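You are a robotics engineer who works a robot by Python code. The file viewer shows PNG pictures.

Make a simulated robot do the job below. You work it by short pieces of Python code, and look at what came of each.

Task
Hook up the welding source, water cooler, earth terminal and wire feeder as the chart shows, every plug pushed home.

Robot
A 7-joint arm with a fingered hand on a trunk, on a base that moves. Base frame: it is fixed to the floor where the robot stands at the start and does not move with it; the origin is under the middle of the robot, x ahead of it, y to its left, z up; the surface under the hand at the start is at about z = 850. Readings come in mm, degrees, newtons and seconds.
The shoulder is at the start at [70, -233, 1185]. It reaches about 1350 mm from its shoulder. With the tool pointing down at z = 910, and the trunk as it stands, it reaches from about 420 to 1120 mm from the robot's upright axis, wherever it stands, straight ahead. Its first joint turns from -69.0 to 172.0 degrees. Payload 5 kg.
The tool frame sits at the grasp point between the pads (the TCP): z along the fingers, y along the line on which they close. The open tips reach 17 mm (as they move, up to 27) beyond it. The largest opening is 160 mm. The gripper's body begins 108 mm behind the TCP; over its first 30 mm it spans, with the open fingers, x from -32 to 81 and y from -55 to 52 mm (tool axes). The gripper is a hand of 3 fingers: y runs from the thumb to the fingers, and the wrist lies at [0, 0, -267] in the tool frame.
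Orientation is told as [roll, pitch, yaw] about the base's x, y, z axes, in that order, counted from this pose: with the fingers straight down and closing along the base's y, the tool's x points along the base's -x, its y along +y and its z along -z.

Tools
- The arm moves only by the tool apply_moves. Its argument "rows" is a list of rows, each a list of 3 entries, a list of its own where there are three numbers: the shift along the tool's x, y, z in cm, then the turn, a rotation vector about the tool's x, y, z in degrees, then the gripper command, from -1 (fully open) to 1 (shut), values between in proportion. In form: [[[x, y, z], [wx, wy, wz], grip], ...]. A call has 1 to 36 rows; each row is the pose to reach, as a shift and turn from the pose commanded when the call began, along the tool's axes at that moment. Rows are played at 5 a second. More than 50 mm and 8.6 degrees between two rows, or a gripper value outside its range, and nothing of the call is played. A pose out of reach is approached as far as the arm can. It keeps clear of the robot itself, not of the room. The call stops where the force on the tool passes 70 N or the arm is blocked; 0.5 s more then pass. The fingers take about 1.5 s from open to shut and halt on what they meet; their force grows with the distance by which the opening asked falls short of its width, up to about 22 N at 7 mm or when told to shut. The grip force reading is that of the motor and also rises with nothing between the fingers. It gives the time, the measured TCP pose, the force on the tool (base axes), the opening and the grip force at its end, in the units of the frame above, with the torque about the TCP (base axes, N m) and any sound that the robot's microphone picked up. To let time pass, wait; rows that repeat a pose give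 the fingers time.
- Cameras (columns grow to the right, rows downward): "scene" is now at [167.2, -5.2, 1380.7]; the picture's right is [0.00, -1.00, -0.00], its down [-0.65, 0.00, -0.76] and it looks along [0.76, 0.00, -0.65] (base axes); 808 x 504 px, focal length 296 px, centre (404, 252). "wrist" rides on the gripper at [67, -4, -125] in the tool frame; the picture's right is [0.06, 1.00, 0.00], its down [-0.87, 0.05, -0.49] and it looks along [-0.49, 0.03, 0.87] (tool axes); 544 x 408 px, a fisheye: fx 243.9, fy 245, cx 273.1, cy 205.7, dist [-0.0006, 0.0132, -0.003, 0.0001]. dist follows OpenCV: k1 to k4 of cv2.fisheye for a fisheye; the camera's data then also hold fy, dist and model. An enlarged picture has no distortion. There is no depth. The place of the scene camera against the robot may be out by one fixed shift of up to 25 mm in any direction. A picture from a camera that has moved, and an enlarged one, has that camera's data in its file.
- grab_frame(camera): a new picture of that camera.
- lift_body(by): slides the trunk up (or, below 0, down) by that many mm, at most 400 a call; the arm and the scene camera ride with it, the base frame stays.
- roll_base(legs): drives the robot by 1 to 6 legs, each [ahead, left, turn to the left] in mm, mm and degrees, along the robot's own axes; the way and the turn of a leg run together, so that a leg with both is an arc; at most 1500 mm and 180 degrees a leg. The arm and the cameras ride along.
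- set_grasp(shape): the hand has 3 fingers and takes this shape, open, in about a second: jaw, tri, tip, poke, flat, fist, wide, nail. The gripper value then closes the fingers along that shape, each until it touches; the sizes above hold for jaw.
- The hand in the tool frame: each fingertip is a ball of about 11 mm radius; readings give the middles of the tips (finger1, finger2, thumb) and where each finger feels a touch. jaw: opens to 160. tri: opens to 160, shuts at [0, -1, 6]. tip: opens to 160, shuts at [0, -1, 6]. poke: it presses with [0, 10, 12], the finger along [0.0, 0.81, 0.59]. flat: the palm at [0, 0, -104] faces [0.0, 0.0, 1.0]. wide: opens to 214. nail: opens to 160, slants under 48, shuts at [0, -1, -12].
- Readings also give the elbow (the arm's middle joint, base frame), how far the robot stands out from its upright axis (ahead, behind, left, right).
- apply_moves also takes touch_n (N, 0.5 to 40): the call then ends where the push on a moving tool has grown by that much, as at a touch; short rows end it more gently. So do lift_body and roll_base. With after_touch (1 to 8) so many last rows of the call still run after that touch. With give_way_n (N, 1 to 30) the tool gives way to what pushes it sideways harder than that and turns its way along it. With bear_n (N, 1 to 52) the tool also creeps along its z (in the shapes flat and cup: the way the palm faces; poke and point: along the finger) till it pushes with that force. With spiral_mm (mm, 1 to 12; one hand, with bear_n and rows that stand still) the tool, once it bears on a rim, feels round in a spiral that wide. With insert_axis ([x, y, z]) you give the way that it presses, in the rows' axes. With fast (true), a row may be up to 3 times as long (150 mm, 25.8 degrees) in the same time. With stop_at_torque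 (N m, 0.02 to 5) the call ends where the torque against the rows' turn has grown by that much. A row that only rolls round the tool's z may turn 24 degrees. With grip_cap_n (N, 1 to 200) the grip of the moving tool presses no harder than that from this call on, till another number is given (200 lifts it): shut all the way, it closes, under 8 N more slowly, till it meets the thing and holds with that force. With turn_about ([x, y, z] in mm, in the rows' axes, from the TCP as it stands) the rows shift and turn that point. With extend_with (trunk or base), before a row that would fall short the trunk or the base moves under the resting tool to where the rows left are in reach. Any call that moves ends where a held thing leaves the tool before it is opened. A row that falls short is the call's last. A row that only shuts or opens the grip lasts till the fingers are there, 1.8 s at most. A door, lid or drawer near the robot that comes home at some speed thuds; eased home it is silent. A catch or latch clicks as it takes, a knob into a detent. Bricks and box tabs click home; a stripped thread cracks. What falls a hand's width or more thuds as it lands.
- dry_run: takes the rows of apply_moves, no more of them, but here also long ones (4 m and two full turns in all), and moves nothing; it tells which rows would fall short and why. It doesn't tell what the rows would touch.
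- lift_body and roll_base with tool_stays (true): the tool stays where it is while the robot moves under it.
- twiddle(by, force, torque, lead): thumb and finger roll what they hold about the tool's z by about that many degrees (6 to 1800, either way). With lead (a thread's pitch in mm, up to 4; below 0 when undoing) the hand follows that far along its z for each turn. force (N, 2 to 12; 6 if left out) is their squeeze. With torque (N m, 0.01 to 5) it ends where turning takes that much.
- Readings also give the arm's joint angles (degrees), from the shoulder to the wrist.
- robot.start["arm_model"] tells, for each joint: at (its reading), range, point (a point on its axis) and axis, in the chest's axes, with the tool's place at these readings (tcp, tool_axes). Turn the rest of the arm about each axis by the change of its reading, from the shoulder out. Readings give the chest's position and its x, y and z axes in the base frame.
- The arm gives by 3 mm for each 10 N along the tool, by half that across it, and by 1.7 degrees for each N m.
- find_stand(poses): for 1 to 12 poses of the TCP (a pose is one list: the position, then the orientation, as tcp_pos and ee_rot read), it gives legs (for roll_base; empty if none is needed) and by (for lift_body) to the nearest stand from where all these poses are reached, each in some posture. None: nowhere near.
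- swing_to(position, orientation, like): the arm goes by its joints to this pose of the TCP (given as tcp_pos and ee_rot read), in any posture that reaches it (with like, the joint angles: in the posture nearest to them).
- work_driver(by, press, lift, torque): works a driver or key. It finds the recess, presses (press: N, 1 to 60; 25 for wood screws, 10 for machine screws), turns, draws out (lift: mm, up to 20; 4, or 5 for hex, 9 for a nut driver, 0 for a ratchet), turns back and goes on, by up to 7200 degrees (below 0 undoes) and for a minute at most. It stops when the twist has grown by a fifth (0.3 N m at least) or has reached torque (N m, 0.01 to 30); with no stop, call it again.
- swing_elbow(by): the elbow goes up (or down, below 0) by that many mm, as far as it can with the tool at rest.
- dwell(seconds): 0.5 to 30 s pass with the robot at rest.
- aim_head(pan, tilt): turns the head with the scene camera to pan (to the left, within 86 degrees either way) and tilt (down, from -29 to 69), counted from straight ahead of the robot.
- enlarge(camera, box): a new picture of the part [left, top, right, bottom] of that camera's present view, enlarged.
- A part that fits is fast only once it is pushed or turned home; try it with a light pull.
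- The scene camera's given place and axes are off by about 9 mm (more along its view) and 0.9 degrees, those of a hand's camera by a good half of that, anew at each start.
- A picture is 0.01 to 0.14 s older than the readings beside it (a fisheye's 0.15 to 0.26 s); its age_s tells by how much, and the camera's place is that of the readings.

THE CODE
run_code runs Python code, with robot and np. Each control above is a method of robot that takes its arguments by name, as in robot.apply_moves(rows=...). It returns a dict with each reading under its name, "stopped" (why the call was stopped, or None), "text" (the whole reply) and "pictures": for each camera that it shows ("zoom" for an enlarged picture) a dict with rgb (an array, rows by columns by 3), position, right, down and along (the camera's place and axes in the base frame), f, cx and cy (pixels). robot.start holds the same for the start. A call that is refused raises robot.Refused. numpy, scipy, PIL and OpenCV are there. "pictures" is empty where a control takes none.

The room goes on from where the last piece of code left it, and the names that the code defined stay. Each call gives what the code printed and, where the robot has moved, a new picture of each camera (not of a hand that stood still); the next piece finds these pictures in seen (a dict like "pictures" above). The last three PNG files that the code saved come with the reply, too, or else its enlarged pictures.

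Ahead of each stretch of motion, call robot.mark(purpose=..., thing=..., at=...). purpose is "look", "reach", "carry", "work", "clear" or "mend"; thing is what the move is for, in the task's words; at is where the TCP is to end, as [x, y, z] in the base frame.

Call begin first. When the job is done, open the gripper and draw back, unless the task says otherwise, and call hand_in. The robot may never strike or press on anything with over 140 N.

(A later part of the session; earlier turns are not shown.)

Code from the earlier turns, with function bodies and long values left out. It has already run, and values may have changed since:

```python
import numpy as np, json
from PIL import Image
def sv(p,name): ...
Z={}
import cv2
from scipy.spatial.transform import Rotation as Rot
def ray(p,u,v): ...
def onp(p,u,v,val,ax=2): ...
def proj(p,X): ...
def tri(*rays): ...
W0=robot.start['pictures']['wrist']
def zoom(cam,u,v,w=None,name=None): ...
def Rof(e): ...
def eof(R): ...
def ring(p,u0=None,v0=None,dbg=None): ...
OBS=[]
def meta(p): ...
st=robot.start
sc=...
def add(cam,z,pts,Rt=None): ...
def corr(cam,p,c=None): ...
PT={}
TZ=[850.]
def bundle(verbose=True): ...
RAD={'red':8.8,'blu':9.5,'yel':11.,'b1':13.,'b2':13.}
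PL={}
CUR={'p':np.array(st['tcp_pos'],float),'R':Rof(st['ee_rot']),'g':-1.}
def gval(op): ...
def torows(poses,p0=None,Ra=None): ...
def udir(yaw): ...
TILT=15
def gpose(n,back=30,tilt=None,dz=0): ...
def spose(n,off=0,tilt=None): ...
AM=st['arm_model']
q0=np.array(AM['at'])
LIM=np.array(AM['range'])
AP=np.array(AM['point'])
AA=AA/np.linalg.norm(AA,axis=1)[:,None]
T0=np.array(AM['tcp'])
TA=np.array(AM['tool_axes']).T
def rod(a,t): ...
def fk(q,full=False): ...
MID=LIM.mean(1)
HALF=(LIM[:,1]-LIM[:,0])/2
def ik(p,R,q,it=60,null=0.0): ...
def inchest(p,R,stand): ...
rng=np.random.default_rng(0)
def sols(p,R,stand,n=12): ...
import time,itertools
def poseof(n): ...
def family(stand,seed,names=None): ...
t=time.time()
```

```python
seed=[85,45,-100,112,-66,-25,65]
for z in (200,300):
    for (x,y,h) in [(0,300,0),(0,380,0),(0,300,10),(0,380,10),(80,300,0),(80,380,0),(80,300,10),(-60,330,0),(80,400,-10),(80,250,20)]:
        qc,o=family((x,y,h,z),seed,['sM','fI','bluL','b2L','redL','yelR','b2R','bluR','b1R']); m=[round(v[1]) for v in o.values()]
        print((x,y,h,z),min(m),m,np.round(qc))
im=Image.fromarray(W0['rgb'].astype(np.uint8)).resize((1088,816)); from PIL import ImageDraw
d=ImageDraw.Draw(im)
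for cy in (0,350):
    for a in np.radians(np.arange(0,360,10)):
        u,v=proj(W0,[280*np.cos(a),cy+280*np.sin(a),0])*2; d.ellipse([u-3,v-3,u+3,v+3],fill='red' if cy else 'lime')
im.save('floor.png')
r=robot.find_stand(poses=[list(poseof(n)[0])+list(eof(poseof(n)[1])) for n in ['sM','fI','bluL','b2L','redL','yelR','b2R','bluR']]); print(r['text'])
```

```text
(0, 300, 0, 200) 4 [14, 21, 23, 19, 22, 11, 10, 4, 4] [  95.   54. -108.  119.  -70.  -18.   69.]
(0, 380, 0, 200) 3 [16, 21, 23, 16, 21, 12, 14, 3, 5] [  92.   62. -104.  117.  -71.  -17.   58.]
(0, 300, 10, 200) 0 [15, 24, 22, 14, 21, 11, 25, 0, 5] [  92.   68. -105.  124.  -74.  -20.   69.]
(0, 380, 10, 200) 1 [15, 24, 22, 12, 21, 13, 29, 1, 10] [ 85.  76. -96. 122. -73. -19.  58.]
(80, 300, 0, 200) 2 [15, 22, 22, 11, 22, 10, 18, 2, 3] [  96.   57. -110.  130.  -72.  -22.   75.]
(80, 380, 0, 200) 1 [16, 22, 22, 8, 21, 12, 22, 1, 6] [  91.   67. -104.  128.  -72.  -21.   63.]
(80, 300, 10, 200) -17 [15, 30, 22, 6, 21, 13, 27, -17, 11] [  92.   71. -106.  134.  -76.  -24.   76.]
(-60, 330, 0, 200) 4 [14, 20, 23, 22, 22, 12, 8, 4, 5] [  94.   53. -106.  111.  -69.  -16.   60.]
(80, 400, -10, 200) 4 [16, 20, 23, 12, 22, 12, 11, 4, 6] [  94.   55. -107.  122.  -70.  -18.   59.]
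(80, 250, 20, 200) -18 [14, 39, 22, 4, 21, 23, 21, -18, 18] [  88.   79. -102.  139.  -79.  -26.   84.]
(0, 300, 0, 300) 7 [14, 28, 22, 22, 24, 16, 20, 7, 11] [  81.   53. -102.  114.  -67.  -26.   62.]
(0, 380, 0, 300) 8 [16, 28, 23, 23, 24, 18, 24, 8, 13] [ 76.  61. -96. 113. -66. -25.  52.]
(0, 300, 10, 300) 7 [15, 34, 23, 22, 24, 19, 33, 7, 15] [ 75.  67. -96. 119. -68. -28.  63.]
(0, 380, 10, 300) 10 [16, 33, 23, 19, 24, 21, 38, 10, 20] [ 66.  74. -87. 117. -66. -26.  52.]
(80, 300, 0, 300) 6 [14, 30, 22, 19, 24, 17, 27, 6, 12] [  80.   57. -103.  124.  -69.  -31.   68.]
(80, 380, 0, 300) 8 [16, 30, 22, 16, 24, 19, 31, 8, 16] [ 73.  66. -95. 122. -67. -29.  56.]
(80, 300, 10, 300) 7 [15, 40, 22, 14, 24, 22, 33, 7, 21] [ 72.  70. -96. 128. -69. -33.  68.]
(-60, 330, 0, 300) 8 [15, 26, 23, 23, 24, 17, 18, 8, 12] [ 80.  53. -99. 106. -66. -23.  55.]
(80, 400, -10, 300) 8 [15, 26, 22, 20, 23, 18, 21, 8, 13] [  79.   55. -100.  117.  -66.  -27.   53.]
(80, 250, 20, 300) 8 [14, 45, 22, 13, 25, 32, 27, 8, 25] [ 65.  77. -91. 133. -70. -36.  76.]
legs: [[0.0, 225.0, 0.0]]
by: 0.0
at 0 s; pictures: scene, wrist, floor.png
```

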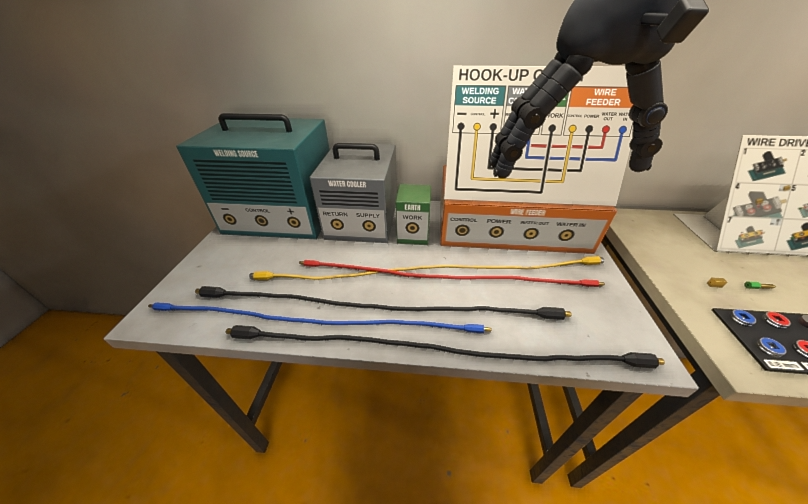

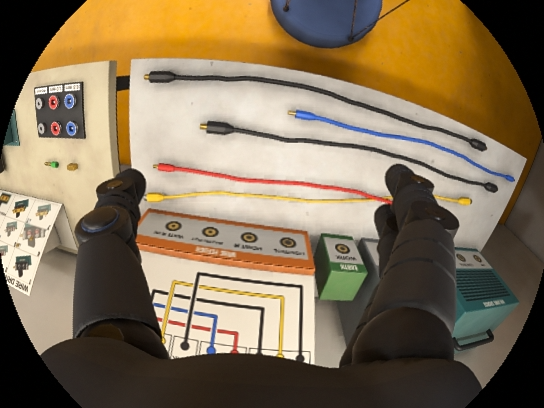

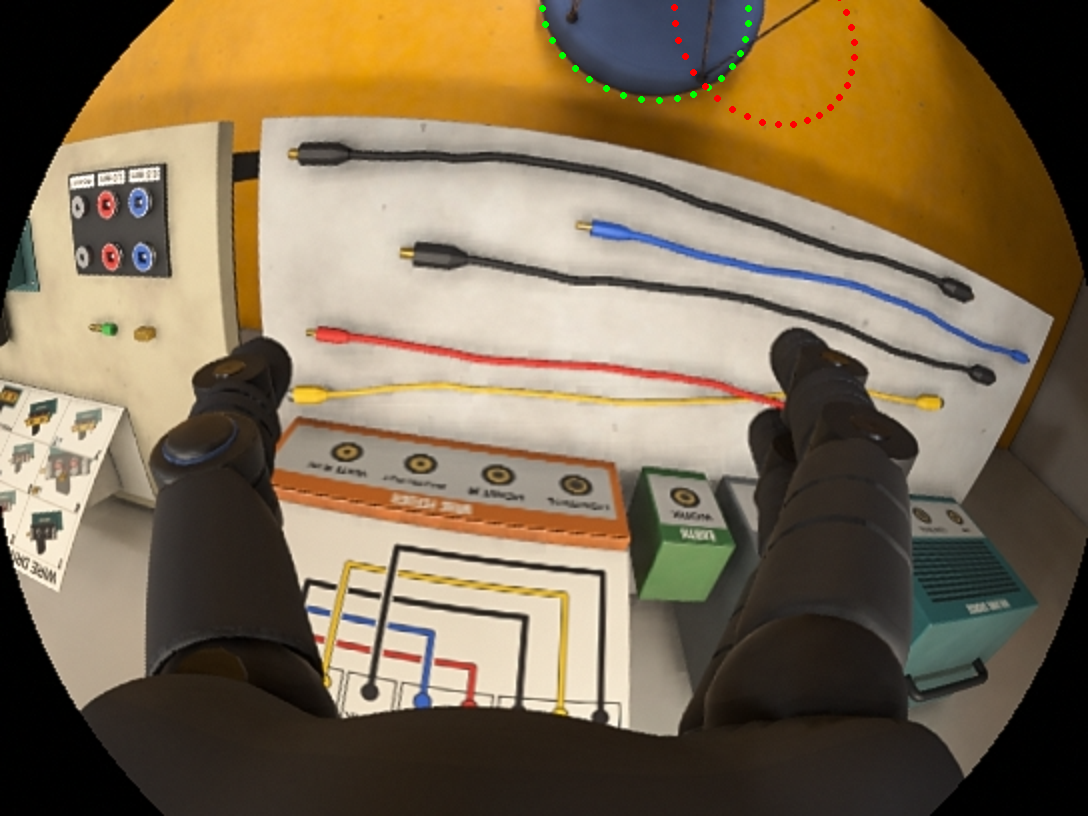

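```python
LAST={}
def upd(r,show=True):
    LAST.clear(); LAST.update(r)
    CUR['p']=np.array(r['tcp_pos'],float); CUR['R']=Rof(r['ee_rot'])
    if show: print('t',r['clock'],'stop:',r['stopped'],'| tcp',r['tcp_pos'],r['ee_rot'],'F',r['ft_force'],'T',r['wrist_torque'],'open',r['opening'],'gf',r['gripper_force'],'q',np.round(r['joint angles']).tolist())
    return r
robot.mark(purpose='reach',thing='red water hose, left plug',at=[538,83,1522])
r=upd(robot.roll_base(legs=[[0,320,0]]))
r=upd(robot.lift_body(by=300)); print(r['text'])
```

```text
t 2.2 stop: None | tcp [539.6, 81.1, 1221.0] [0.2, 0.1, 0.2] F [0.6, 0.3, 0.6] T [-0.01, -0.01, -0.01] open 159.8 gf 0.0 q [-10.0, 147.0, 38.0, 125.0, -60.0, 51.0, 76.0]
t 6.4 stop: None | tcp [540.0, 84.7, 1521.6] [0.1, 0.1, 0.2] F [0.2, -0.2, 0.3] T [0.04, 0.01, -0.02] open 159.8 gf 0.0 q [-10.0, 147.0, 38.0, 125.0, -60.0, 52.0, 76.0]
clock: 6.4
tcp_pos: [540.0, 84.7, 1521.6]
ee_rot: [0.1, 0.1, 0.2]
ft_force: [0.2, -0.2, 0.3]
wrist_torque: [0.04, 0.01, -0.02]
opening: 159.8
gripper_force: 0.0
shape: jaw
fingertips: [[15.4, 89.8, 5.8], [-15.4, 90.4, 5.8], [-0.4, -92.2, 5.3]]
joint angles: [-10.4, 147.0, 38.2, 124.7, -59.7, 51.8, 75.6]
elbow: [186.7, -198.4, 1953.6]
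trunk travel left (down, up): [-875.0, 65.0]
robot x, y, heading: [-0.4, 318.7, 0.2]
stands out: [600.0, 280.0, 280.0, 625.0]
chest position: [3.1, 313.4, 1480.8]
chest axes: [[1.0, 0.0041, -0.0026], [-0.0041, 1.0, 0.0038], [0.0026, -0.0038, 1.0]]
head pan, tilt: [0.0, 40.2]
at 6 s; pictures: scene, wrist
```

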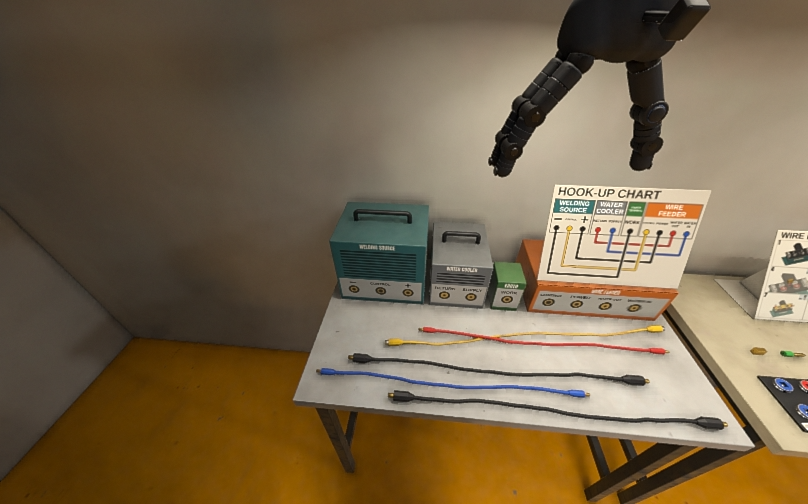

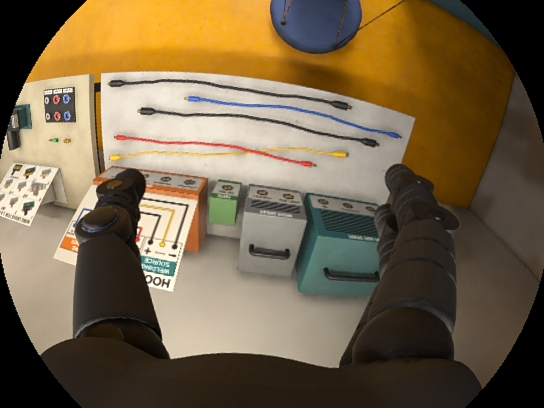

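```python
zoom('scene',628,238,190,'chart2')
def sockobs(cam,names,w=None,tol=None,pic=None):
    pic=pic or robot.grab_frame(camera=cam)['pictures'][cam]
    H,W=pic['rgb'].shape[:2]; got={}
    for n in names:
        u,v=proj(corr(cam,pic),PT[n])
        if not(8<u<W-8 and 8<v<H-8): continue
        try: p=zoom(cam,u,v,w)
        except Exception as ex: print(n,ex); continue
        uu,vv=proj(corr(cam,p),PT[n]); e=ring(p,uu,vv)
        if e is None: print(cam,n,'none'); continue
        L=np.linalg.norm(PT[n]-p['position']); d=(np.array(e[0])-[uu,vv])*L/p['f']
        ok=np.linalg.norm(d)<(tol or 20)
        print(cam,n,'off mm',d,'size',round(max(e[1])*L/p['f'],1),ok)
        if ok: OBS.append((cam,n,meta(p),e[0][0],e[0][1],CUR['R'].copy())); got[n]=p
    return got
sockobs('scene',list(sc)); sockobs('wrist',['sC','sP','cR','cS','eW','fC','fP'],80)
for n in bundle(): 
    if n in sc: print(n,PT[n])
```

```text
scene sM off mm [6.5 3.6] size 23.6 True
scene sC off mm [-89.2  -2.6] size 23.5 False
scene sP off mm [6.1 3.8] size 23.8 True
scene cR off mm [6.  3.9] size 24.4 True
scene cS off mm [5.9 3.9] size 25.0 True
scene eW off mm [5.7 4.1] size 26.9 True
scene fC off mm [113.4  11.8] size 30.6 False
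scene fP off mm [5.7 4.7] size 31.7 True
scene fO off mm [5.6 5. ] size 34.5 True
scene fI off mm [5.4 5.2] size 37.4 True
wrist sC none
wrist sP off mm [-134.2  -21.5] size 24.3 False
wrist cR off mm [-7.1 -3. ] size 23.1 True
wrist cS off mm [-6.6 -2.9] size 22.7 True
wrist eW off mm [116.2  15.2] size 22.7 False
wrist fC none
wrist fP none
cost 7.2 scene [15.34, 0.4, 1.83, 0.33, 0.06, 0.37] wrist [5.2, 1.09, -4.82, -0.09, 0.12, -0.02] table 852.2 sock z 910.7 yaw -5.58381916844989
cR [848.5 166.1 910.8]
cS [839.7  76.7 910.7]
eW [828.3 -42.8 910.5]
fC [ 815.4 -177.2  910.5]
fI [ 788.8 -445.8  910.7]
fO [ 797.6 -356.3  910.6]
fP [ 806.4 -266.9  910.6]
sC [870.2 385.1 910.9]
sM [879.4 479.7 910.9]
sP [861.  290.5 910.7]
at 6 s; pictures: chart2.png
```

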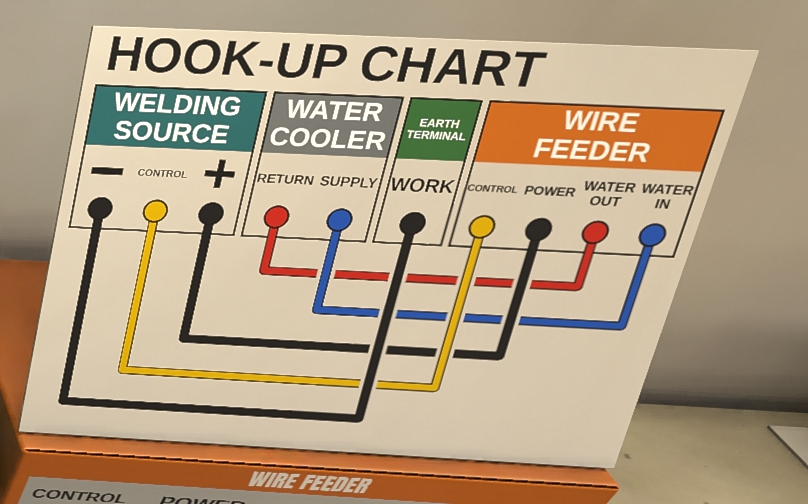

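```python
def replug():
  for n,z,pts in [('redL','pl',[(650,89),(670,90),(730,94)]),('yelL','pl',[(460,140),(476,140),(551,137)]),('b1L','pl',[(250,198),(268,200),(365,206)]),('bluL','pl',[(70,255),(88,257),(163,261)]),('b2L','pl',[(367,352),(390,354),(500,361)]),
   ('yelR','pr',[(546,55),(531,56),(465,59)]),('redR','pr',[(548,140),(526,139),(459,135)]),('b1R','pr',[(428,249),(404,248),(303,241)]),('bluR','pr',[(140,304),(113,303),(41,297)]),('b2R','pr',[(764,420),(738,418),(614,407)])]:
    q=corr('scene',Z[z]); P=[onp(q,u,v,TZ[0]+RAD[n[:-1]]) for u,v in pts]
    d=P[0]-P[2]; yaw=np.degrees(np.arctan2(d[1],d[0])); PL[n]=(P[1],yaw)
    print(n,P[1],'yaw',round(yaw,1),'pin',round(np.linalg.norm(P[0]-P[1]),1),'body',round(np.linalg.norm(P[2]-P[1]),1))
replug()
def chest():
    return np.array(LAST['chest position']),np.array(LAST['chest axes']).T
def fkw(q):
    c,A=chest(); p,R,pts,_=fk(q,True); return c+A@p,A@R,c+pts@A.T
def ikw(p,R,q,**k):
    c,A=chest(); return ik(A.T@(p-c),A.T@R,q,**k)
qn=np.array(LAST['joint angles']); print(fkw(qn)[0])
pg,Rg=gpose('redL'); ps=np.array([660,190,1080.]); Rs=Rof([0,-15,70])
qs,e=ikw(ps,Rs,seed,it=80,null=0.3); print(qs,e)
for s in np.linspace(0,1,11):
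    p,R,pts=fkw(qn+(qs-qn)*s); print(round(s,1),p,eof(R),'elbow',pts[3],'wrist',pts[5],'dev',round(np.linalg.norm(np.cross(p-CUR['p'],(ps-CUR['p'])/np.linalg.norm(ps-CUR['p'])))))
```

```text
redL [744.3 242.9 861. ] yaw 84.1 pin 14.0 body 42.1
yelL [695.1 355.5 863.2] yaw 92.0 pin 10.4 body 47.9
b1L [642.5 461.7 865.2] yaw 84.3 pin 12.1 body 62.1
bluL [601.9 547.5 861.7] yaw 84.9 pin 11.7 body 46.2
b2L [530.5 337.4 865.2] yaw 85.1 pin 13.0 body 61.0
yelR [ 740.7 -530.   863.2] yaw -86.6 pin 11.4 body 49.0
redR [ 660.6 -486.5  861. ] yaw -95.3 pin 14.1 body 42.9
b1R [ 568.1 -364.8  865.2] yaw -95.3 pin 14.0 body 58.6
bluR [ 533.4 -184.1  861.7] yaw -95.5 pin 15.4 body 40.9
b2R [ 457.2 -490.9  865.2] yaw -96.2 pin 12.7 body 60.7
[ 535.9   87.9 1523.2]
[  94.5   46.  -103.3  120.8  -64.8   -3.5    3.6] 0.0034978700180072885
0.0 [ 535.9   87.9 1523.2] [-0.1  0.   0.2] elbow [ 188.7 -201.  1951.8] wrist [ 536.    88.5 1789.9] dev 5
0.1 [ 549.   -30.4 1531.8] [ 6.7 -7.  -6.1] elbow [ 106.3 -287.5 1902. ] wrist [ 513.6  -58.1 1794.7] dev 111
0.2 [ 547.8 -125.7 1503.4] [ 14.2 -11.5 -10.7] elbow [  46.6 -361.  1824. ] wrist [ 485.  -180.2 1756.8] dev 209
0.3 [ 548.8 -182.6 1442.8] [ 21.2 -14.1 -12.7] elbow [  18.3 -418.2 1728.1] wrist [ 468.7 -263.5 1684. ] dev 278
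0.4 [ 561.6 -192.8 1364.5] [ 27.1 -15.6 -11.2] elbow [  25.6 -456.8 1627.2] wrist [ 475.2 -299.5 1593.2] dev 306
0.5 [ 586.3 -157.1 1285.6] [ 31.  -17.2  -5.9] elbow [  67.6 -475.4 1535. ] wrist [ 504.6 -286.8 1503.9] dev 290
0.6 [ 614.8  -85.7 1218.7] [ 32.2 -19.5   3.2] elbow [ 138.5 -473.6 1463.9] wrist [ 547.5 -231.7 1431.6] dev 236
0.7 [ 637.5    4.4 1168.2] [ 29.6 -22.1  16.1] elbow [ 228.3 -452.4 1423. ] wrist [ 590.3 -146.4 1383.1] dev 160
0.8 [ 649.1   92.6 1131. ] [ 22.7 -23.7  32.5] elbow [ 324.8 -413.4 1417.1] wrist [ 621.3  -47.3 1356.3] dev 83
0.9 [ 653.1  159.4 1101.8] [ 12.  -22.   51.4] elbow [ 415.2 -359.  1446. ] wrist [ 635.5   48.3 1343.7] dev 25
1.0 [ 660.  190. 1080.] [  0. -15.  70.] elbow [ 488.1 -292.2 1505.5] wrist [ 636.5  125.1 1337.6] dev 0
at 6 s; pictures: none, as the robot has not moved
```

```python
ps=np.array([680,185,1060.]); Rs=Rof([0,-15,80])
qs,e=ikw(ps,Rs,seed,it=80,null=0.3); print(qs,e)
robot.mark(purpose='reach',thing='red water hose, left plug',at=list(map(float,ps)))
try:
    r=upd(robot.swing_to(position=ps.tolist(),orientation=[0,-15,80],like=qs.tolist())); print(r['text'])
except robot.Refused as ex: print('refused',ex)
```

```text
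[  92.4   45.5 -102.9  115.9  -64.4   -0.7  -10.4] 0.003056295993406625
t 15.8 stop: None | tcp [679.2, 183.8, 1060.2] [0.0, -15.2, 79.9] F [0.3, -0.2, -0.1] T [0.02, -0.01, 0.0] open 159.8 gf 0.0 q [90.0, 46.0, -100.0, 116.0, -66.0, -2.0, -10.0]
clock: 15.8
tcp_pos: [679.2, 183.8, 1060.2]
ee_rot: [0.0, -15.2, 79.9]
ft_force: [0.3, -0.2, -0.1]
wrist_torque: [0.02, -0.01, 0.0]
opening: 159.8
gripper_force: 0.0
shape: jaw
fingertips: [[15.4, 89.8, 5.8], [-15.4, 90.4, 5.8], [-0.4, -92.2, 5.3]]
joint angles: [90.4, 45.7, -100.3, 116.5, -66.1, -1.9, -10.2]
elbow: [490.0, -289.2, 1482.9]
trunk travel left (down, up): [-875.0, 65.0]
robot x, y, heading: [-0.4, 318.7, 0.2]
stands out: [787.0, 280.0, 280.0, 701.0]
chest position: [6.9, 313.8, 1486.1]
chest axes: [[1.0, 0.0041, -0.0044], [-0.0041, 1.0, 0.0041], [0.0044, -0.0041, 1.0]]
head pan, tilt: [0.0, 40.2]
at 16 s; pictures: scene, wrist
```

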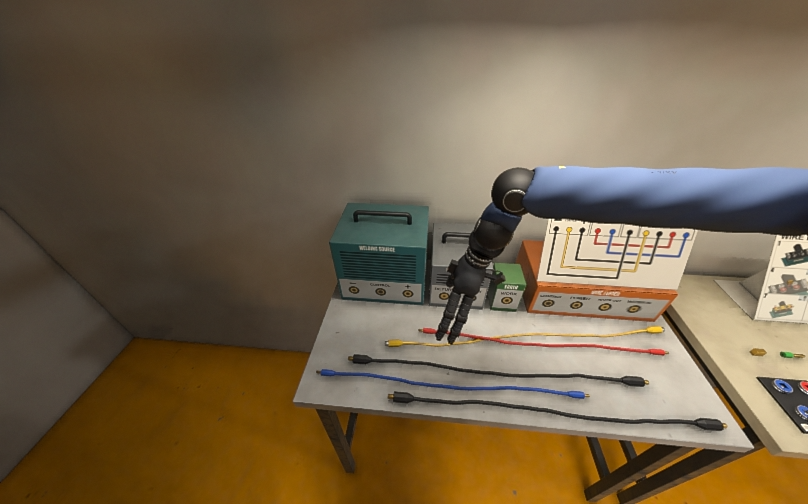

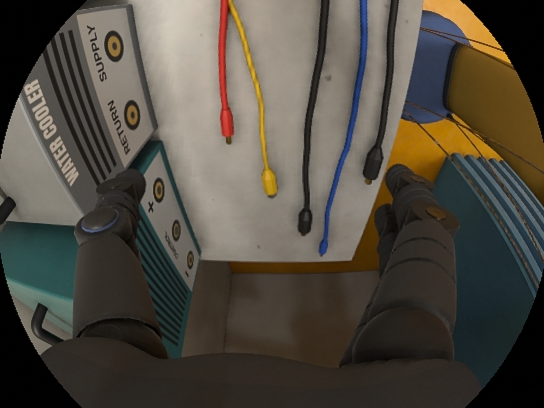

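```python
def ring(p,u0=None,v0=None):
    im=np.asarray(p['rgb']).astype(np.float32); H,W=im.shape[:2]
    if u0 is None: u0,v0=W/2,H/2
    g=cv2.GaussianBlur(im,(0,0),1.0)
    y=(g[...,0]+g[...,1])/2-g[...,2]
    s=y/(g.sum(2)/3+10); best=None
    for th in (0.5,0.42,0.6):
        m=((s>th)&(y>14)&(g[...,1]>0.62*g[...,0])).astype(np.uint8)
        cs,_=cv2.findContours(m,cv2.RETR_EXTERNAL,cv2.CHAIN_APPROX_NONE)
        for c in cs:
            if len(c)<40: continue
            e=cv2.fitEllipse(c); A=np.pi*e[1][0]*e[1][1]/4
            if A<=0 or abs(cv2.contourArea(c)/A-1)>0.04 or max(e[1])>400: continue
            d=np.hypot(e[0][0]-u0,e[0][1]-v0)
            if best is None or d<best[0]-5: best=(d,e)
    return best[1] if best else None
g=sockobs('wrist',['sM','sC','sP','cR','cS'],70)
zoom('scene',470,290,200,'s_hand')
zoom('wrist',248,160,110,'w1'); zoom('wrist',320,210,130,'w2')
```

```text
wrist sM off mm [-2.   0.5] size 26.6 True
wrist sC off mm [-1.9  0.2] size 26.9 True
wrist sP off mm [-1.9  0.3] size 27.2 True
wrist cR off mm [-2.5 -0.1] size 35.9 True
wrist cS off mm [-3.8 -1.4] size 60.8 True
at 16 s; pictures: s_hand.png, w1.png, w2.png
```

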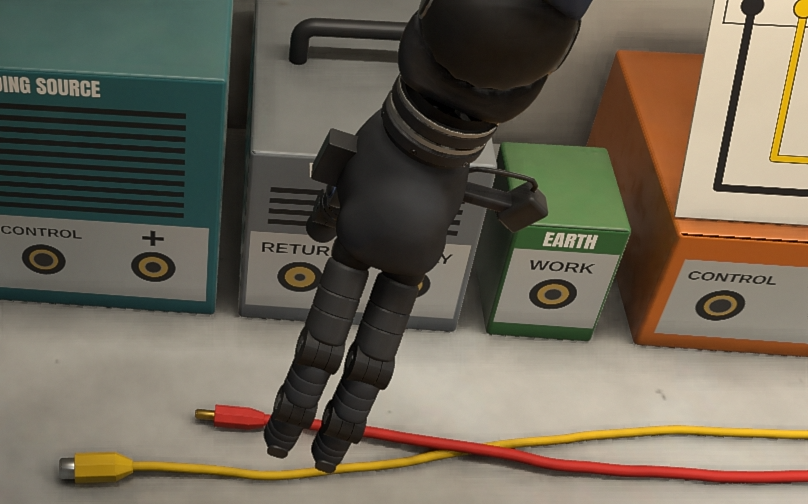

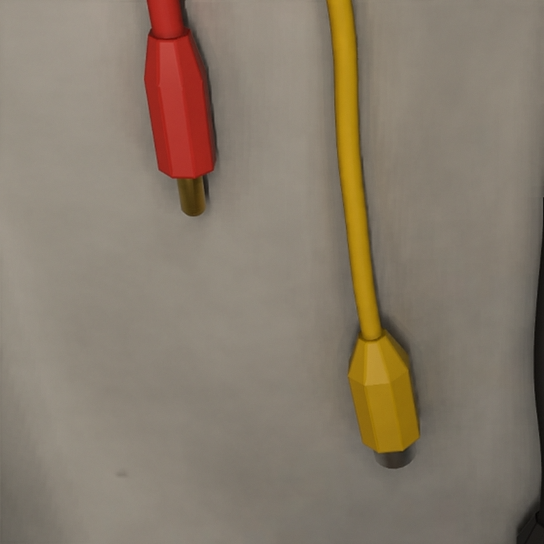

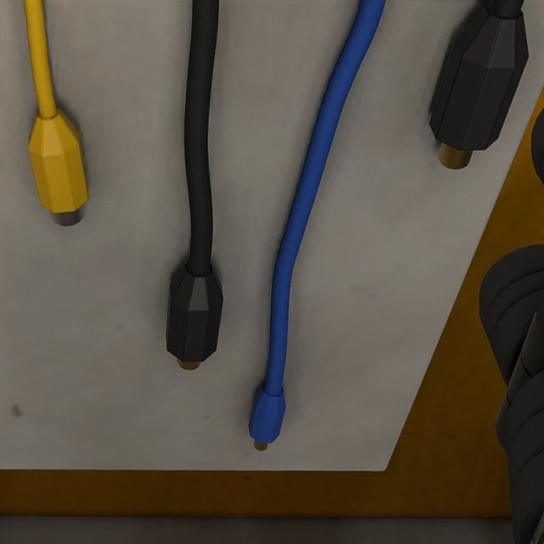

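```python
add('wrist','w2',{'t1':(16,411)},CUR['R'].copy())
OBS[:]=[o for o in OBS if not o[1].endswith('Lr')]
for n in bundle():
    if n in sc or n[0]=='t': print(n,PT[n])
replug()
DIM={'red':dict(r=8.5,L=42.5,Lp=30.5,rc=5.3,pin=14,rp=3.6),'yel':dict(r=10.5,L=48,Lp=34,rc=4.2,pin=10.5,rp=6.5),'blk':dict(r=13,L=60,Lp=42,rc=6.5,pin=13,rp=6)}
def kind(n): return {'re':'red','bl':'red','ye':'yel','b1':'blk','b2':'blk'}[n[:2]]
def paxes(yaw,pitch=0,roll=0):
    # x along the pin, pitch>0 nose up
    return Rot.from_euler('ZYX',[yaw,-pitch,roll],degrees=True).as_matrix()
def wire(D):
    a=np.radians(22.5+45*np.arange(8)); k=1/np.cos(np.radians(22.5))
    def rg(x,r,a=a): return np.c_[np.full(len(a),x),r*np.cos(a),r*np.sin(a)]
    b=np.radians(np.arange(0,360,22.5))
    return rg(0,D['r']*k),rg(-D['Lp'],D['r']*k),rg(-D['L'],D['rc']*k),rg(D['pin']-1.5,D['rp'],b),rg(D['pin'],D['rp']-1.5,b)
def overlay(cam,p,items,name,scale=2,pts=None):
    q=corr(cam,p); im=Image.fromarray(np.asarray(p['rgb']).astype(np.uint8)); im=im.point(lambda v:int(255*(v/255)**0.7)).resize((im.width*scale,im.height*scale),Image.BICUBIC); d=ImageDraw.Draw(im)
    P=lambda X: tuple((proj(q,X)+0.5)*scale)
    for D,f,A in items:
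        rs=[f+r@A.T for r in wire(D)]
        for r in rs: d.line([P(x) for x in list(r)+[r[0]]],fill=(0,255,0),width=1)
        for i in range(8):
            if (rs[0][i]-f)@(q['position']-f)>-0.3*D['r']*np.linalg.norm(q['position']-f): d.line([P(rs[0][i]),P(rs[1][i]),P(rs[2][i])],fill=(0,255,0),width=1)
    for X in (pts or []):
        u,v=P(X); d.line([u-8,v,u+8,v],fill=(0,255,255)); d.line([u,v-8,u,v+8],fill=(0,255,255))
    im.save(name+'.png')
overlay('wrist',Z['w1'],[(DIM['red'],PL['redL'][0],paxes(PL['redL'][1])),(DIM['yel'],PL['yelL'][0],paxes(PL['yelL'][1]))],'o1')
overlay('wrist',Z['w2'],[(DIM[kind(n)],PL[n][0],paxes(PL[n][1])) for n in ['yelL','b1L','bluL','b2L']],'o2')
```

```text
cost 7.6 scene [14.66, 1.04, 2.16, 0.46, 0.13, 0.44] wrist [4.98, 1.18, -4.58, -0.18, 0.11, 0.09] table 852.1 sock z 911.4 yaw -5.698417629621869
cR [849.8 165.9 911.5]
cS [840.9  76.4 911.5]
eW [829.5 -43.2 911. ]
fC [ 816.1 -177.5  911.1]
fI [ 788.9 -445.9  911.3]
fO [ 798.  -356.5  911.2]
fP [ 807.  -267.2  911.1]
sC [872.1 385.  911.6]
sM [881.5 479.5 911.8]
sP [862.5 290.3 911.5]
t1 [747.6 523.6 852.1]
t2 [603.2 175.2 852.1]
t3 [ 438.8 -356.8  852.2]
t4 [ 522.6 -398.4  852.1]
t5 [ 781.8 -537.   852.1]
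redL [746.6 243.1 860.9] yaw 84.0 pin 14.0 body 42.2
yelL [697.5 355.9 863.1] yaw 91.9 pin 10.4 body 48.0
b1L [644.8 462.3 865.1] yaw 84.2 pin 12.1 body 62.2
bluL [604.3 548.2 861.6] yaw 84.8 pin 11.8 body 46.3
b2L [532.3 337.9 865.1] yaw 84.9 pin 13.0 body 61.0
yelR [ 741.5 -530.7  863.1] yaw -86.7 pin 11.4 body 49.0
redR [ 661.2 -486.9  860.9] yaw -95.5 pin 14.1 body 42.9
b1R [ 568.7 -364.8  865.1] yaw -95.5 pin 14.0 body 58.6
bluR [ 534.3 -184.   861.6] yaw -95.6 pin 15.4 body 41.0
b2R [ 457.4 -490.6  865.1] yaw -96.4 pin 12.7 body 60.6
at 16 s; pictures: o1.png, o2.png
```

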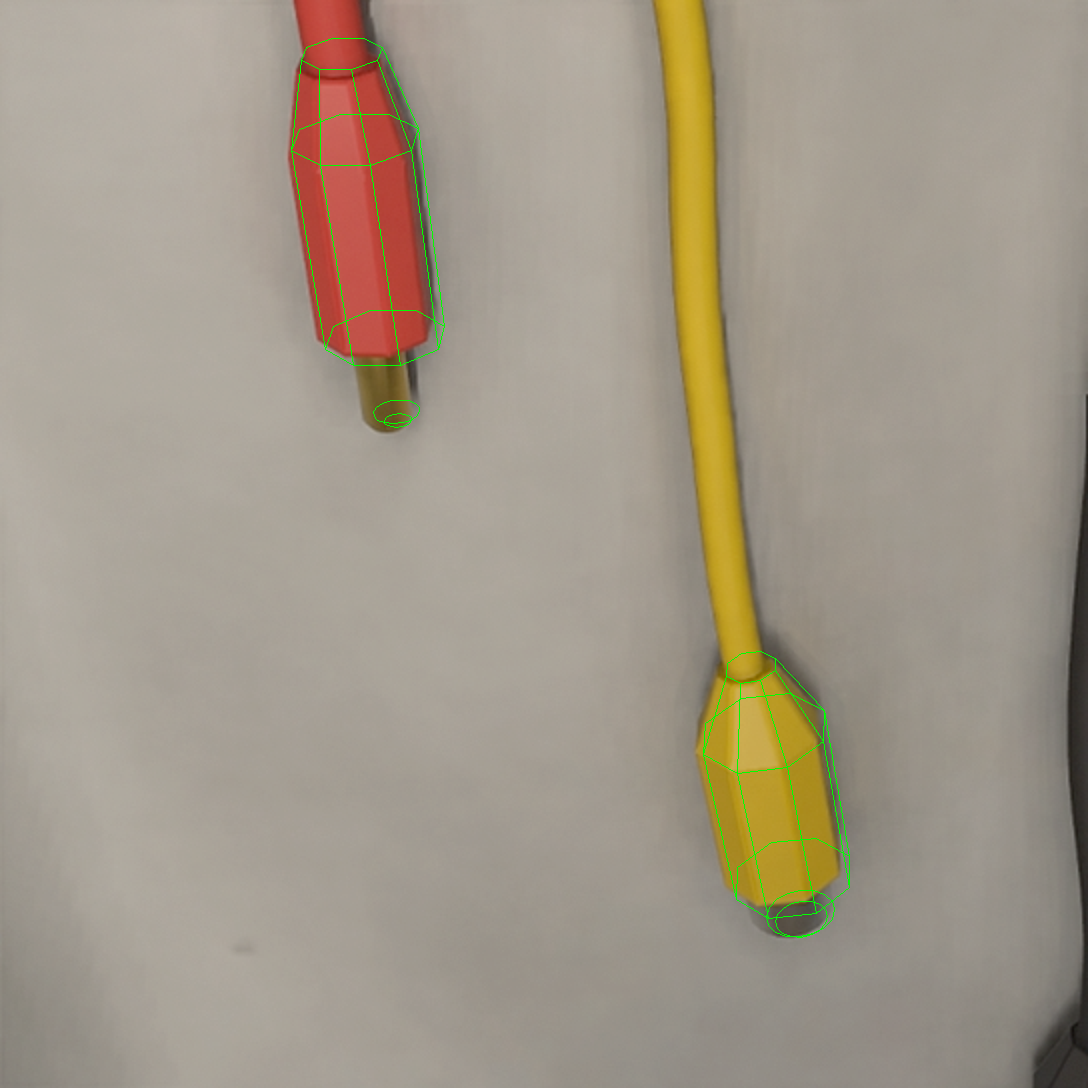

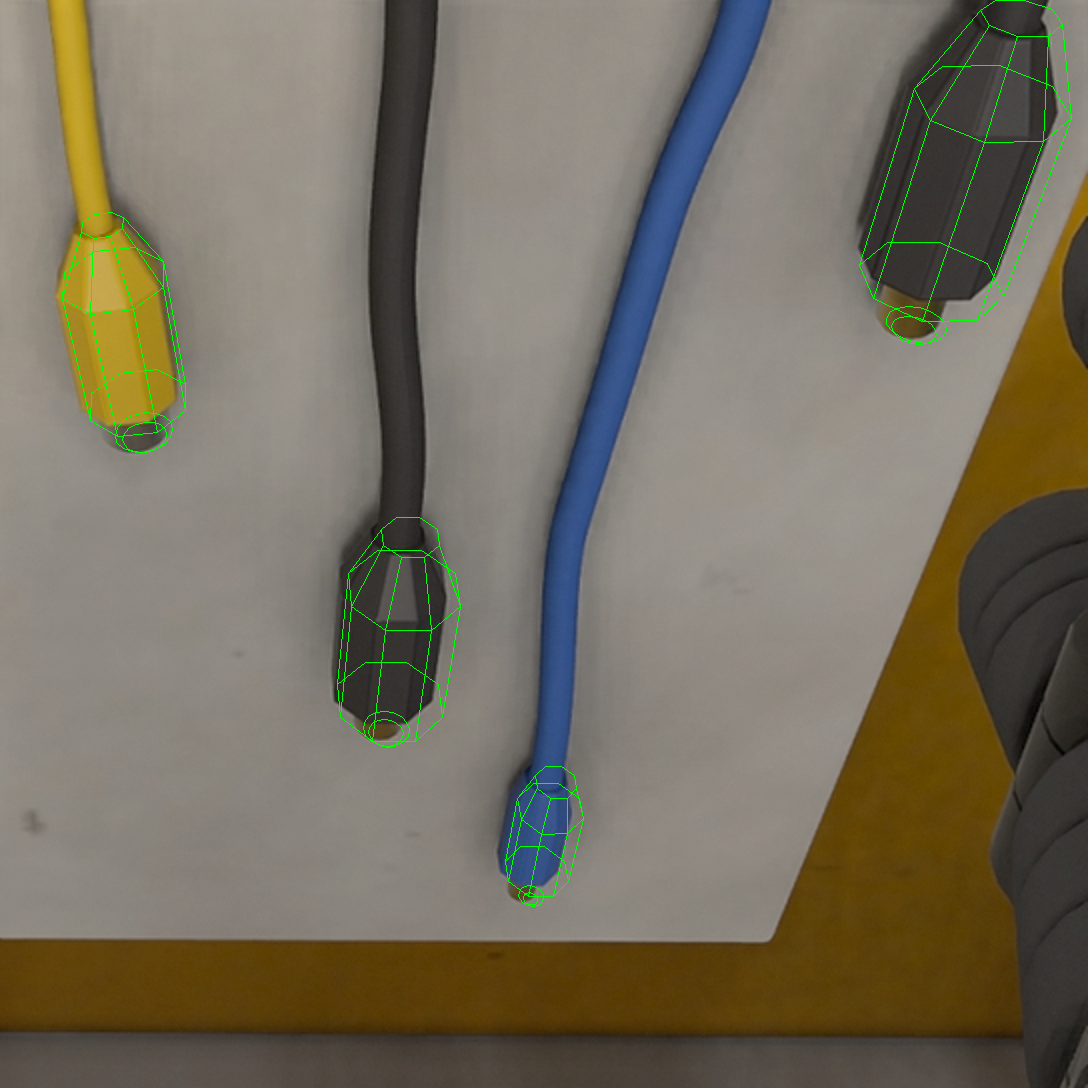

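```python
from scipy.spatial.transform import Slerp
DIM={'red':dict(r=8,L=40,Lp=28,rc=5.3,pin=16,rp=3.7),'yel':dict(r=10,L=45,Lp=31.5,rc=4.2,pin=14,rp=7),'blk':dict(r=12,L=55,Lp=38.5,rc=6.5,pin=17,rp=6.5)}
RAD={'red':8,'blu':8,'yel':10.,'b1':12.,'b2':12.}
from math import comb
def path(ctrl,e1,g1,v=42,w=7.8,rot=(0,1),gs=(0,1),nmin=3):
    """Bezier from the present pose through control points ctrl to ctrl[-1]; euler angles blend to e1"""
    P=np.array([CUR['p']]+[np.array(c,float) for c in ctrl]); n=len(P)-1
    t=np.linspace(0,1,401); C=sum(comb(n,i)*(t**i*(1-t)**(n-i))[:,None]*P[i] for i in range(n+1))
    sl=np.r_[0,np.cumsum(np.linalg.norm(np.diff(C,axis=0),axis=1))]; u=sl/sl[-1] if sl[-1]>3 else t
    e0=eof(CUR['R']); e1=np.array(e1,float)
    def ss(u,a,b):
        x=np.clip((u-a)/(b-a),0,1); return x if (a,b)==(0,1) else 0.5*x+0.5*x*x*(3-2*x)
    E=e0+(e1-e0)*ss(u,*rot)[:,None]; G=CUR['g']+(g1-CUR['g'])*ss(u,*gs)
    cost=np.r_[0,np.cumsum(np.maximum.reduce([np.diff(sl)/v,np.linalg.norm(np.diff(E,axis=0),axis=1)/w,np.abs(np.diff(G))/0.3,np.full(400,1e-6)]))]
    N=nmin
    while True:
        k=np.arange(N)+0.5; sp=np.minimum(1,np.minimum(k,N-k)/2.2)
        if sp.sum()>=cost[-1]: break
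        N+=1
    c=np.cumsum(sp)/sp.sum()*cost[-1]
    f=lambda Y: np.array([np.interp(c,cost,Y[:,j]) for j in range(Y.shape[1])]).T
    return [(p,Rof(e),g[0]) for p,e,g in zip(f(C),f(E),f(G[:,None]))]
def run(poses,check=True,**k):
    assert len(poses)<=36,len(poses)
    rows=torows(poses)
    if check:
        d=robot.dry_run(rows=rows)
        if 'every row is in reach' not in d['text']: print('NOT RUN:',d['text'][:500]); return None
    r=robot.apply_moves(rows=rows,**k); CUR['g']=poses[-1][2]
    return upd(r)
def tips(): return CUR['p']+np.array(LAST['fingertips'])@CUR['R'].T
TILT=8
f=np.array([747.6,242.0,860.]); PL['redL']=(f,84.0)
ph=f-29*udir(84)+[0,0,55]
robot.mark(purpose='reach',thing='red water hose, left plug',at=ph.tolist())
r=run(path([ph+[-15,-8,70],ph],[0,-8,84],gval(32),gs=(0,0.8)))
print(r['fingertips'],tips())
```

```text
t 18.1 stop: None | tcp [744.2, 215.1, 914.8] [-0.1, -8.1, 84.1] F [0.1, 0.2, 0.4] T [0.01, -0.03, 0.01] open 49.8 gf 0.0 q [83.0, 34.0, -106.0, 99.0, -64.0, -6.0, -20.0]
[[15.0, 30.7, 7.1], [-14.9, 31.5, 6.9], [-0.1, -42.0, 4.8]] [[712.3 204.5 905.6]
 [714.5 234.  910. ]
 [786.1 211.5 910.1]]
at 18 s; pictures: scene, wrist
```

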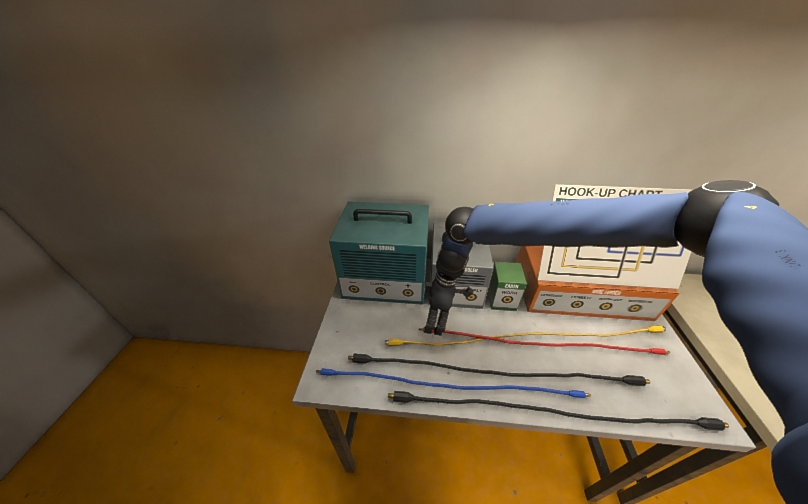

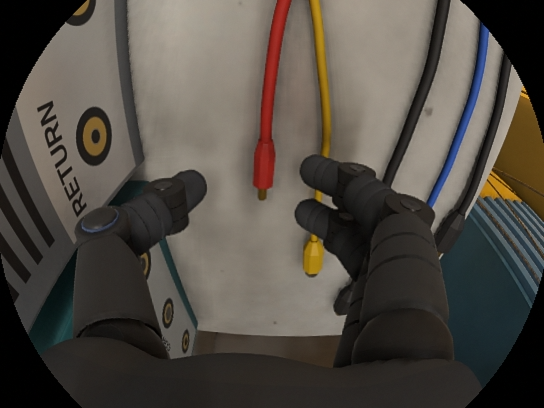

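```python
d=robot.dry_run(rows=[[[0,0,0],[0,0,0],CUR['g']]]); print(d['text'])
p=zoom('wrist',262,180,170,'w1')
overlay('wrist',p,[(DIM['red'],PL['redL'][0],paxes(PL['redL'][1]))],'o1',pts=list(tips()))
print(LAST['text'])
```

```text
every row is in reach
fingertips at the last pose, as now bent (base frame): [[716.0, 203.0, 907.0], [719.0, 232.0, 911.0], [778.0, 211.0, 910.0]]
clock: 18.1
tcp_pos: [744.2, 215.1, 914.8]
ee_rot: [-0.1, -8.1, 84.1]
ft_force: [0.1, 0.2, 0.4]
wrist_torque: [0.01, -0.03, 0.01]
opening: 49.8
gripper_force: 0.0
shape: jaw
fingertips: [[15.0, 30.7, 7.1], [-14.9, 31.5, 6.9], [-0.1, -42.0, 4.8]]
joint angles: [83.3, 33.6, -105.9, 98.8, -63.8, -6.1, -20.2]
elbow: [554.8, -194.1, 1414.0]
joints allow a turn about the tool's z of: [200.0, -160.0]
trunk travel left (down, up): [-875.0, 65.0]
robot x, y, heading: [-0.4, 318.7, 0.2]
stands out: [832.0, 280.0, 280.0, 610.0]
chest position: [6.5, 313.3, 1481.1]
chest axes: [[1.0, 0.0041, -0.0049], [-0.0041, 1.0, 0.0036], [0.0049, -0.0035, 1.0]]
head pan, tilt: [0.0, 40.2]
at 18 s; pictures: scene, wrist, w1.png, o1.png
```

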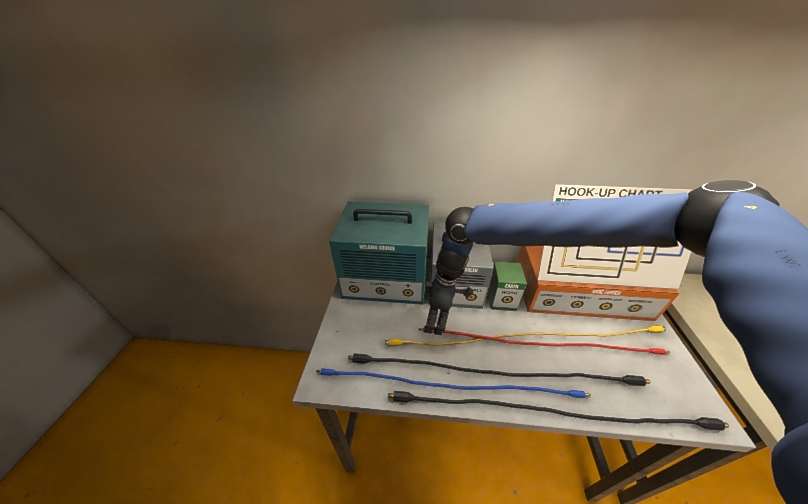

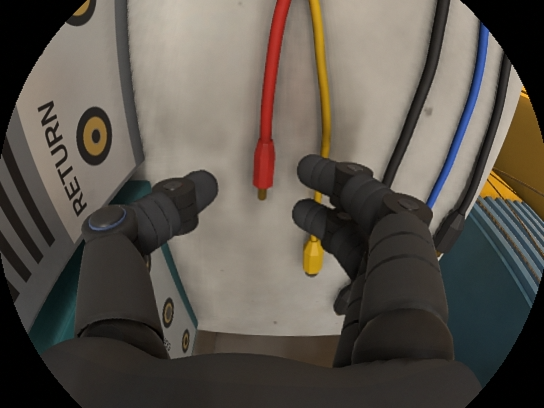

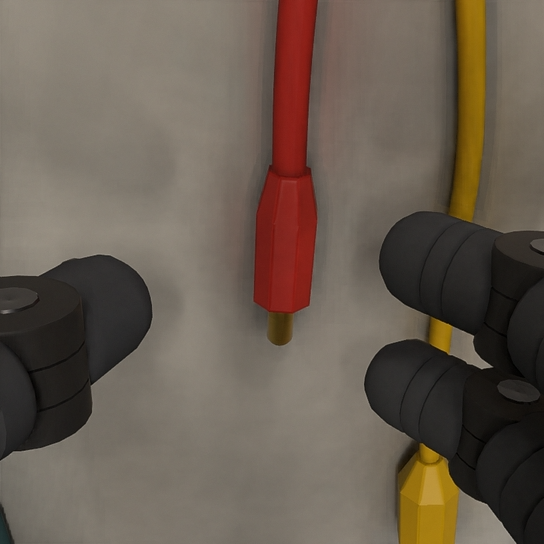

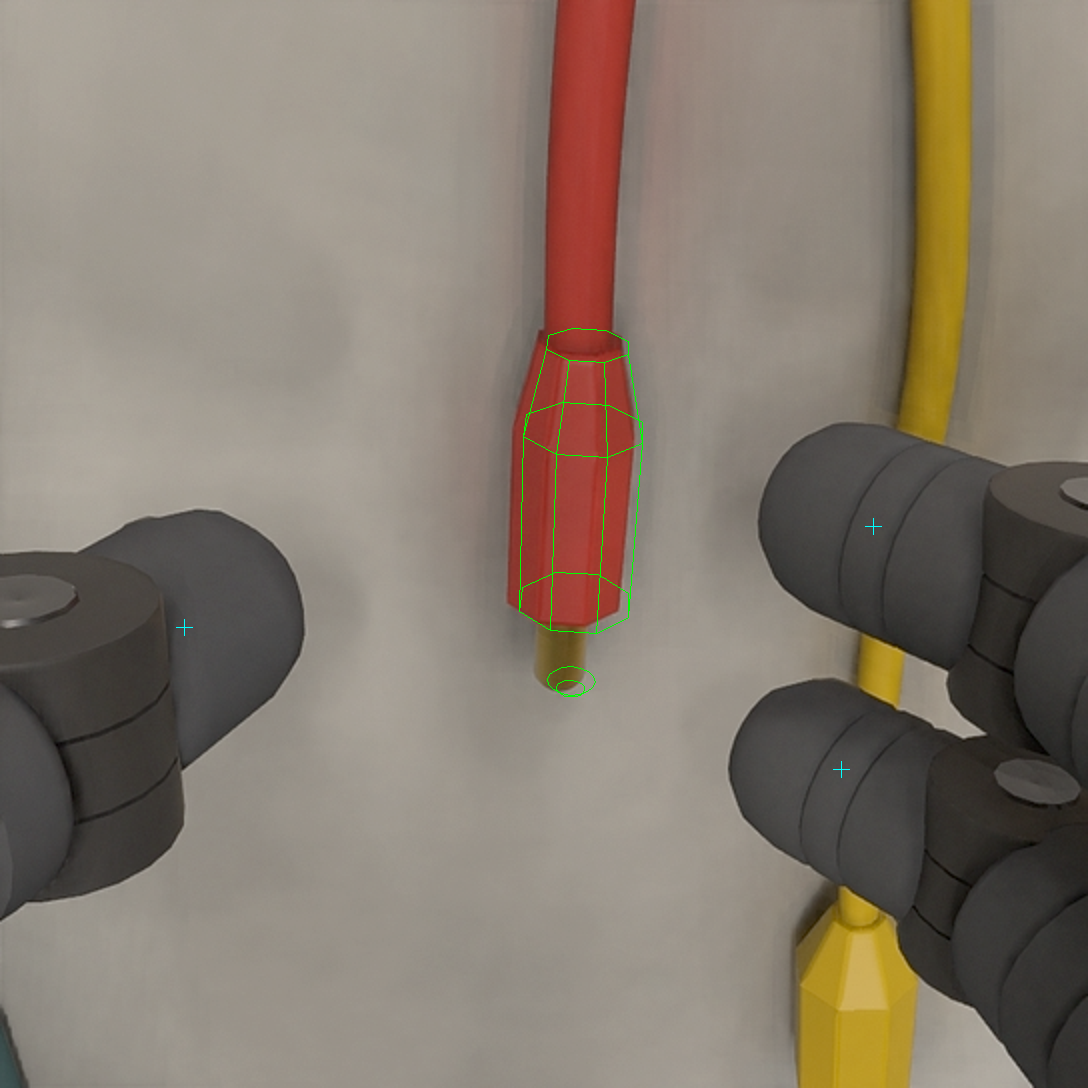

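```python
f=np.array([748.6,241.6,860.]); PL['redL']=(f,84.0)
pg=f-29*udir(84); pg[2]=880
robot.mark(purpose='reach',thing='red water hose, left plug',at=[float(pg[0]),float(pg[1]),871.])
P=path([pg],[0,-8,84],gval(24),v=14)
P+=[(pg-[0,0,k],P[-1][1],P[-1][2]) for k in (3,6,8,10,12)]
r=run(P,touch_n=2.0)
print(r['text']); print(tips())
```

```text
t 21.4 stop: stopped in row 10: the force on the tool changed by as much as was asked; the commanded pose now lies on the row's line, as far along as the tool got | tcp [745.9, 212.4, 871.1] [0.1, -7.8, 83.9] F [0.9, -0.1, -0.2] T [-0.04, -0.02, 0.02] open 23.5 gf 0.0 q [80.0, 33.0, -107.0, 96.0, -61.0, -7.0, -23.0]
clock: 21.4
tcp_pos: [745.9, 212.4, 871.1]
ee_rot: [0.1, -7.8, 83.9]
ft_force: [0.9, -0.1, -0.2]
wrist_torque: [-0.04, -0.02, 0.02]
opening: 23.5
gripper_force: 0.0
shape: jaw
fingertips: [[15.1, 22.6, 6.9], [-15.7, 22.8, 6.9], [0.1, -24.2, 5.6]]
touch: [[21.5, 20.5, 18.6], -, -]
joint angles: [80.4, 32.6, -107.3, 95.5, -61.1, -7.4, -22.7]
elbow: [555.7, -186.6, 1394.4]
joints allow a turn about the tool's z of: [200.0, -160.0]
trunk travel left (down, up): [-876.0, 64.0]
robot x, y, heading: [-0.4, 318.7, 0.2]
stands out: [824.0, 280.0, 280.0, 603.0]
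chest position: [7.0, 314.7, 1483.5]
chest axes: [[1.0, 0.0042, -0.005], [-0.0041, 1.0, 0.0036], [0.005, -0.0036, 1.0]]
head pan, tilt: [0.0, 40.2]
stopped in row 10: the force on the tool changed by as much as was asked; the commanded pose now lies on the row's line, as far along as the tool got
[[721.9 200.9 862.3]
 [725.  231.2 866.4]
 [770.  210.5 865.5]]
at 21 s; pictures: scene, wrist
```

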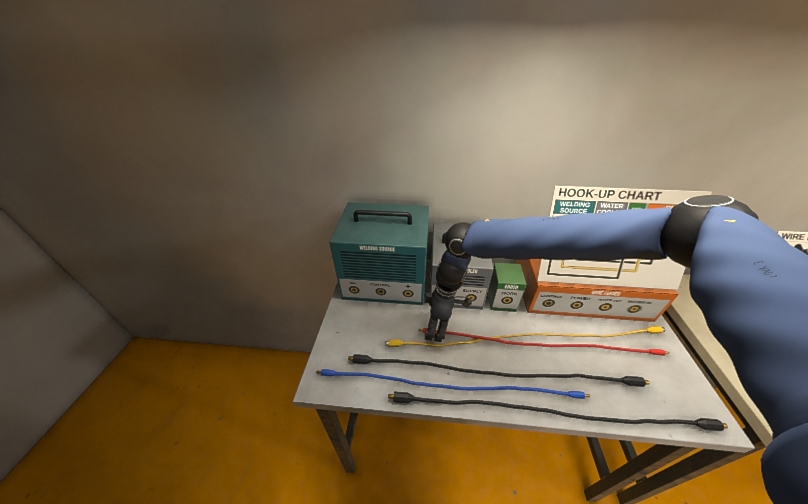

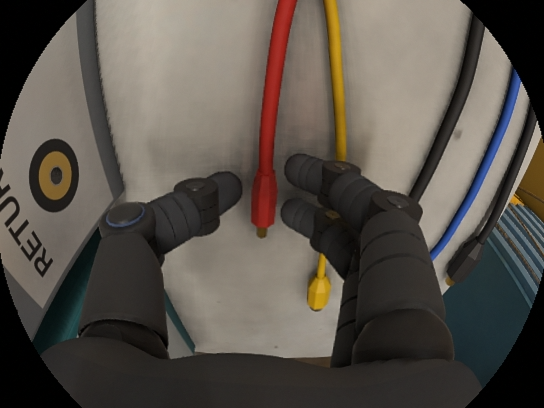

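```python
p=zoom('wrist',264,195,120,'w1')
f=np.array([748.6,241.6,858.])
overlay('wrist',p,[(DIM['red'],f,paxes(84))],'o1',pts=list(tips()))
```

```text
at 21 s; pictures: w1.png, o1.png
```

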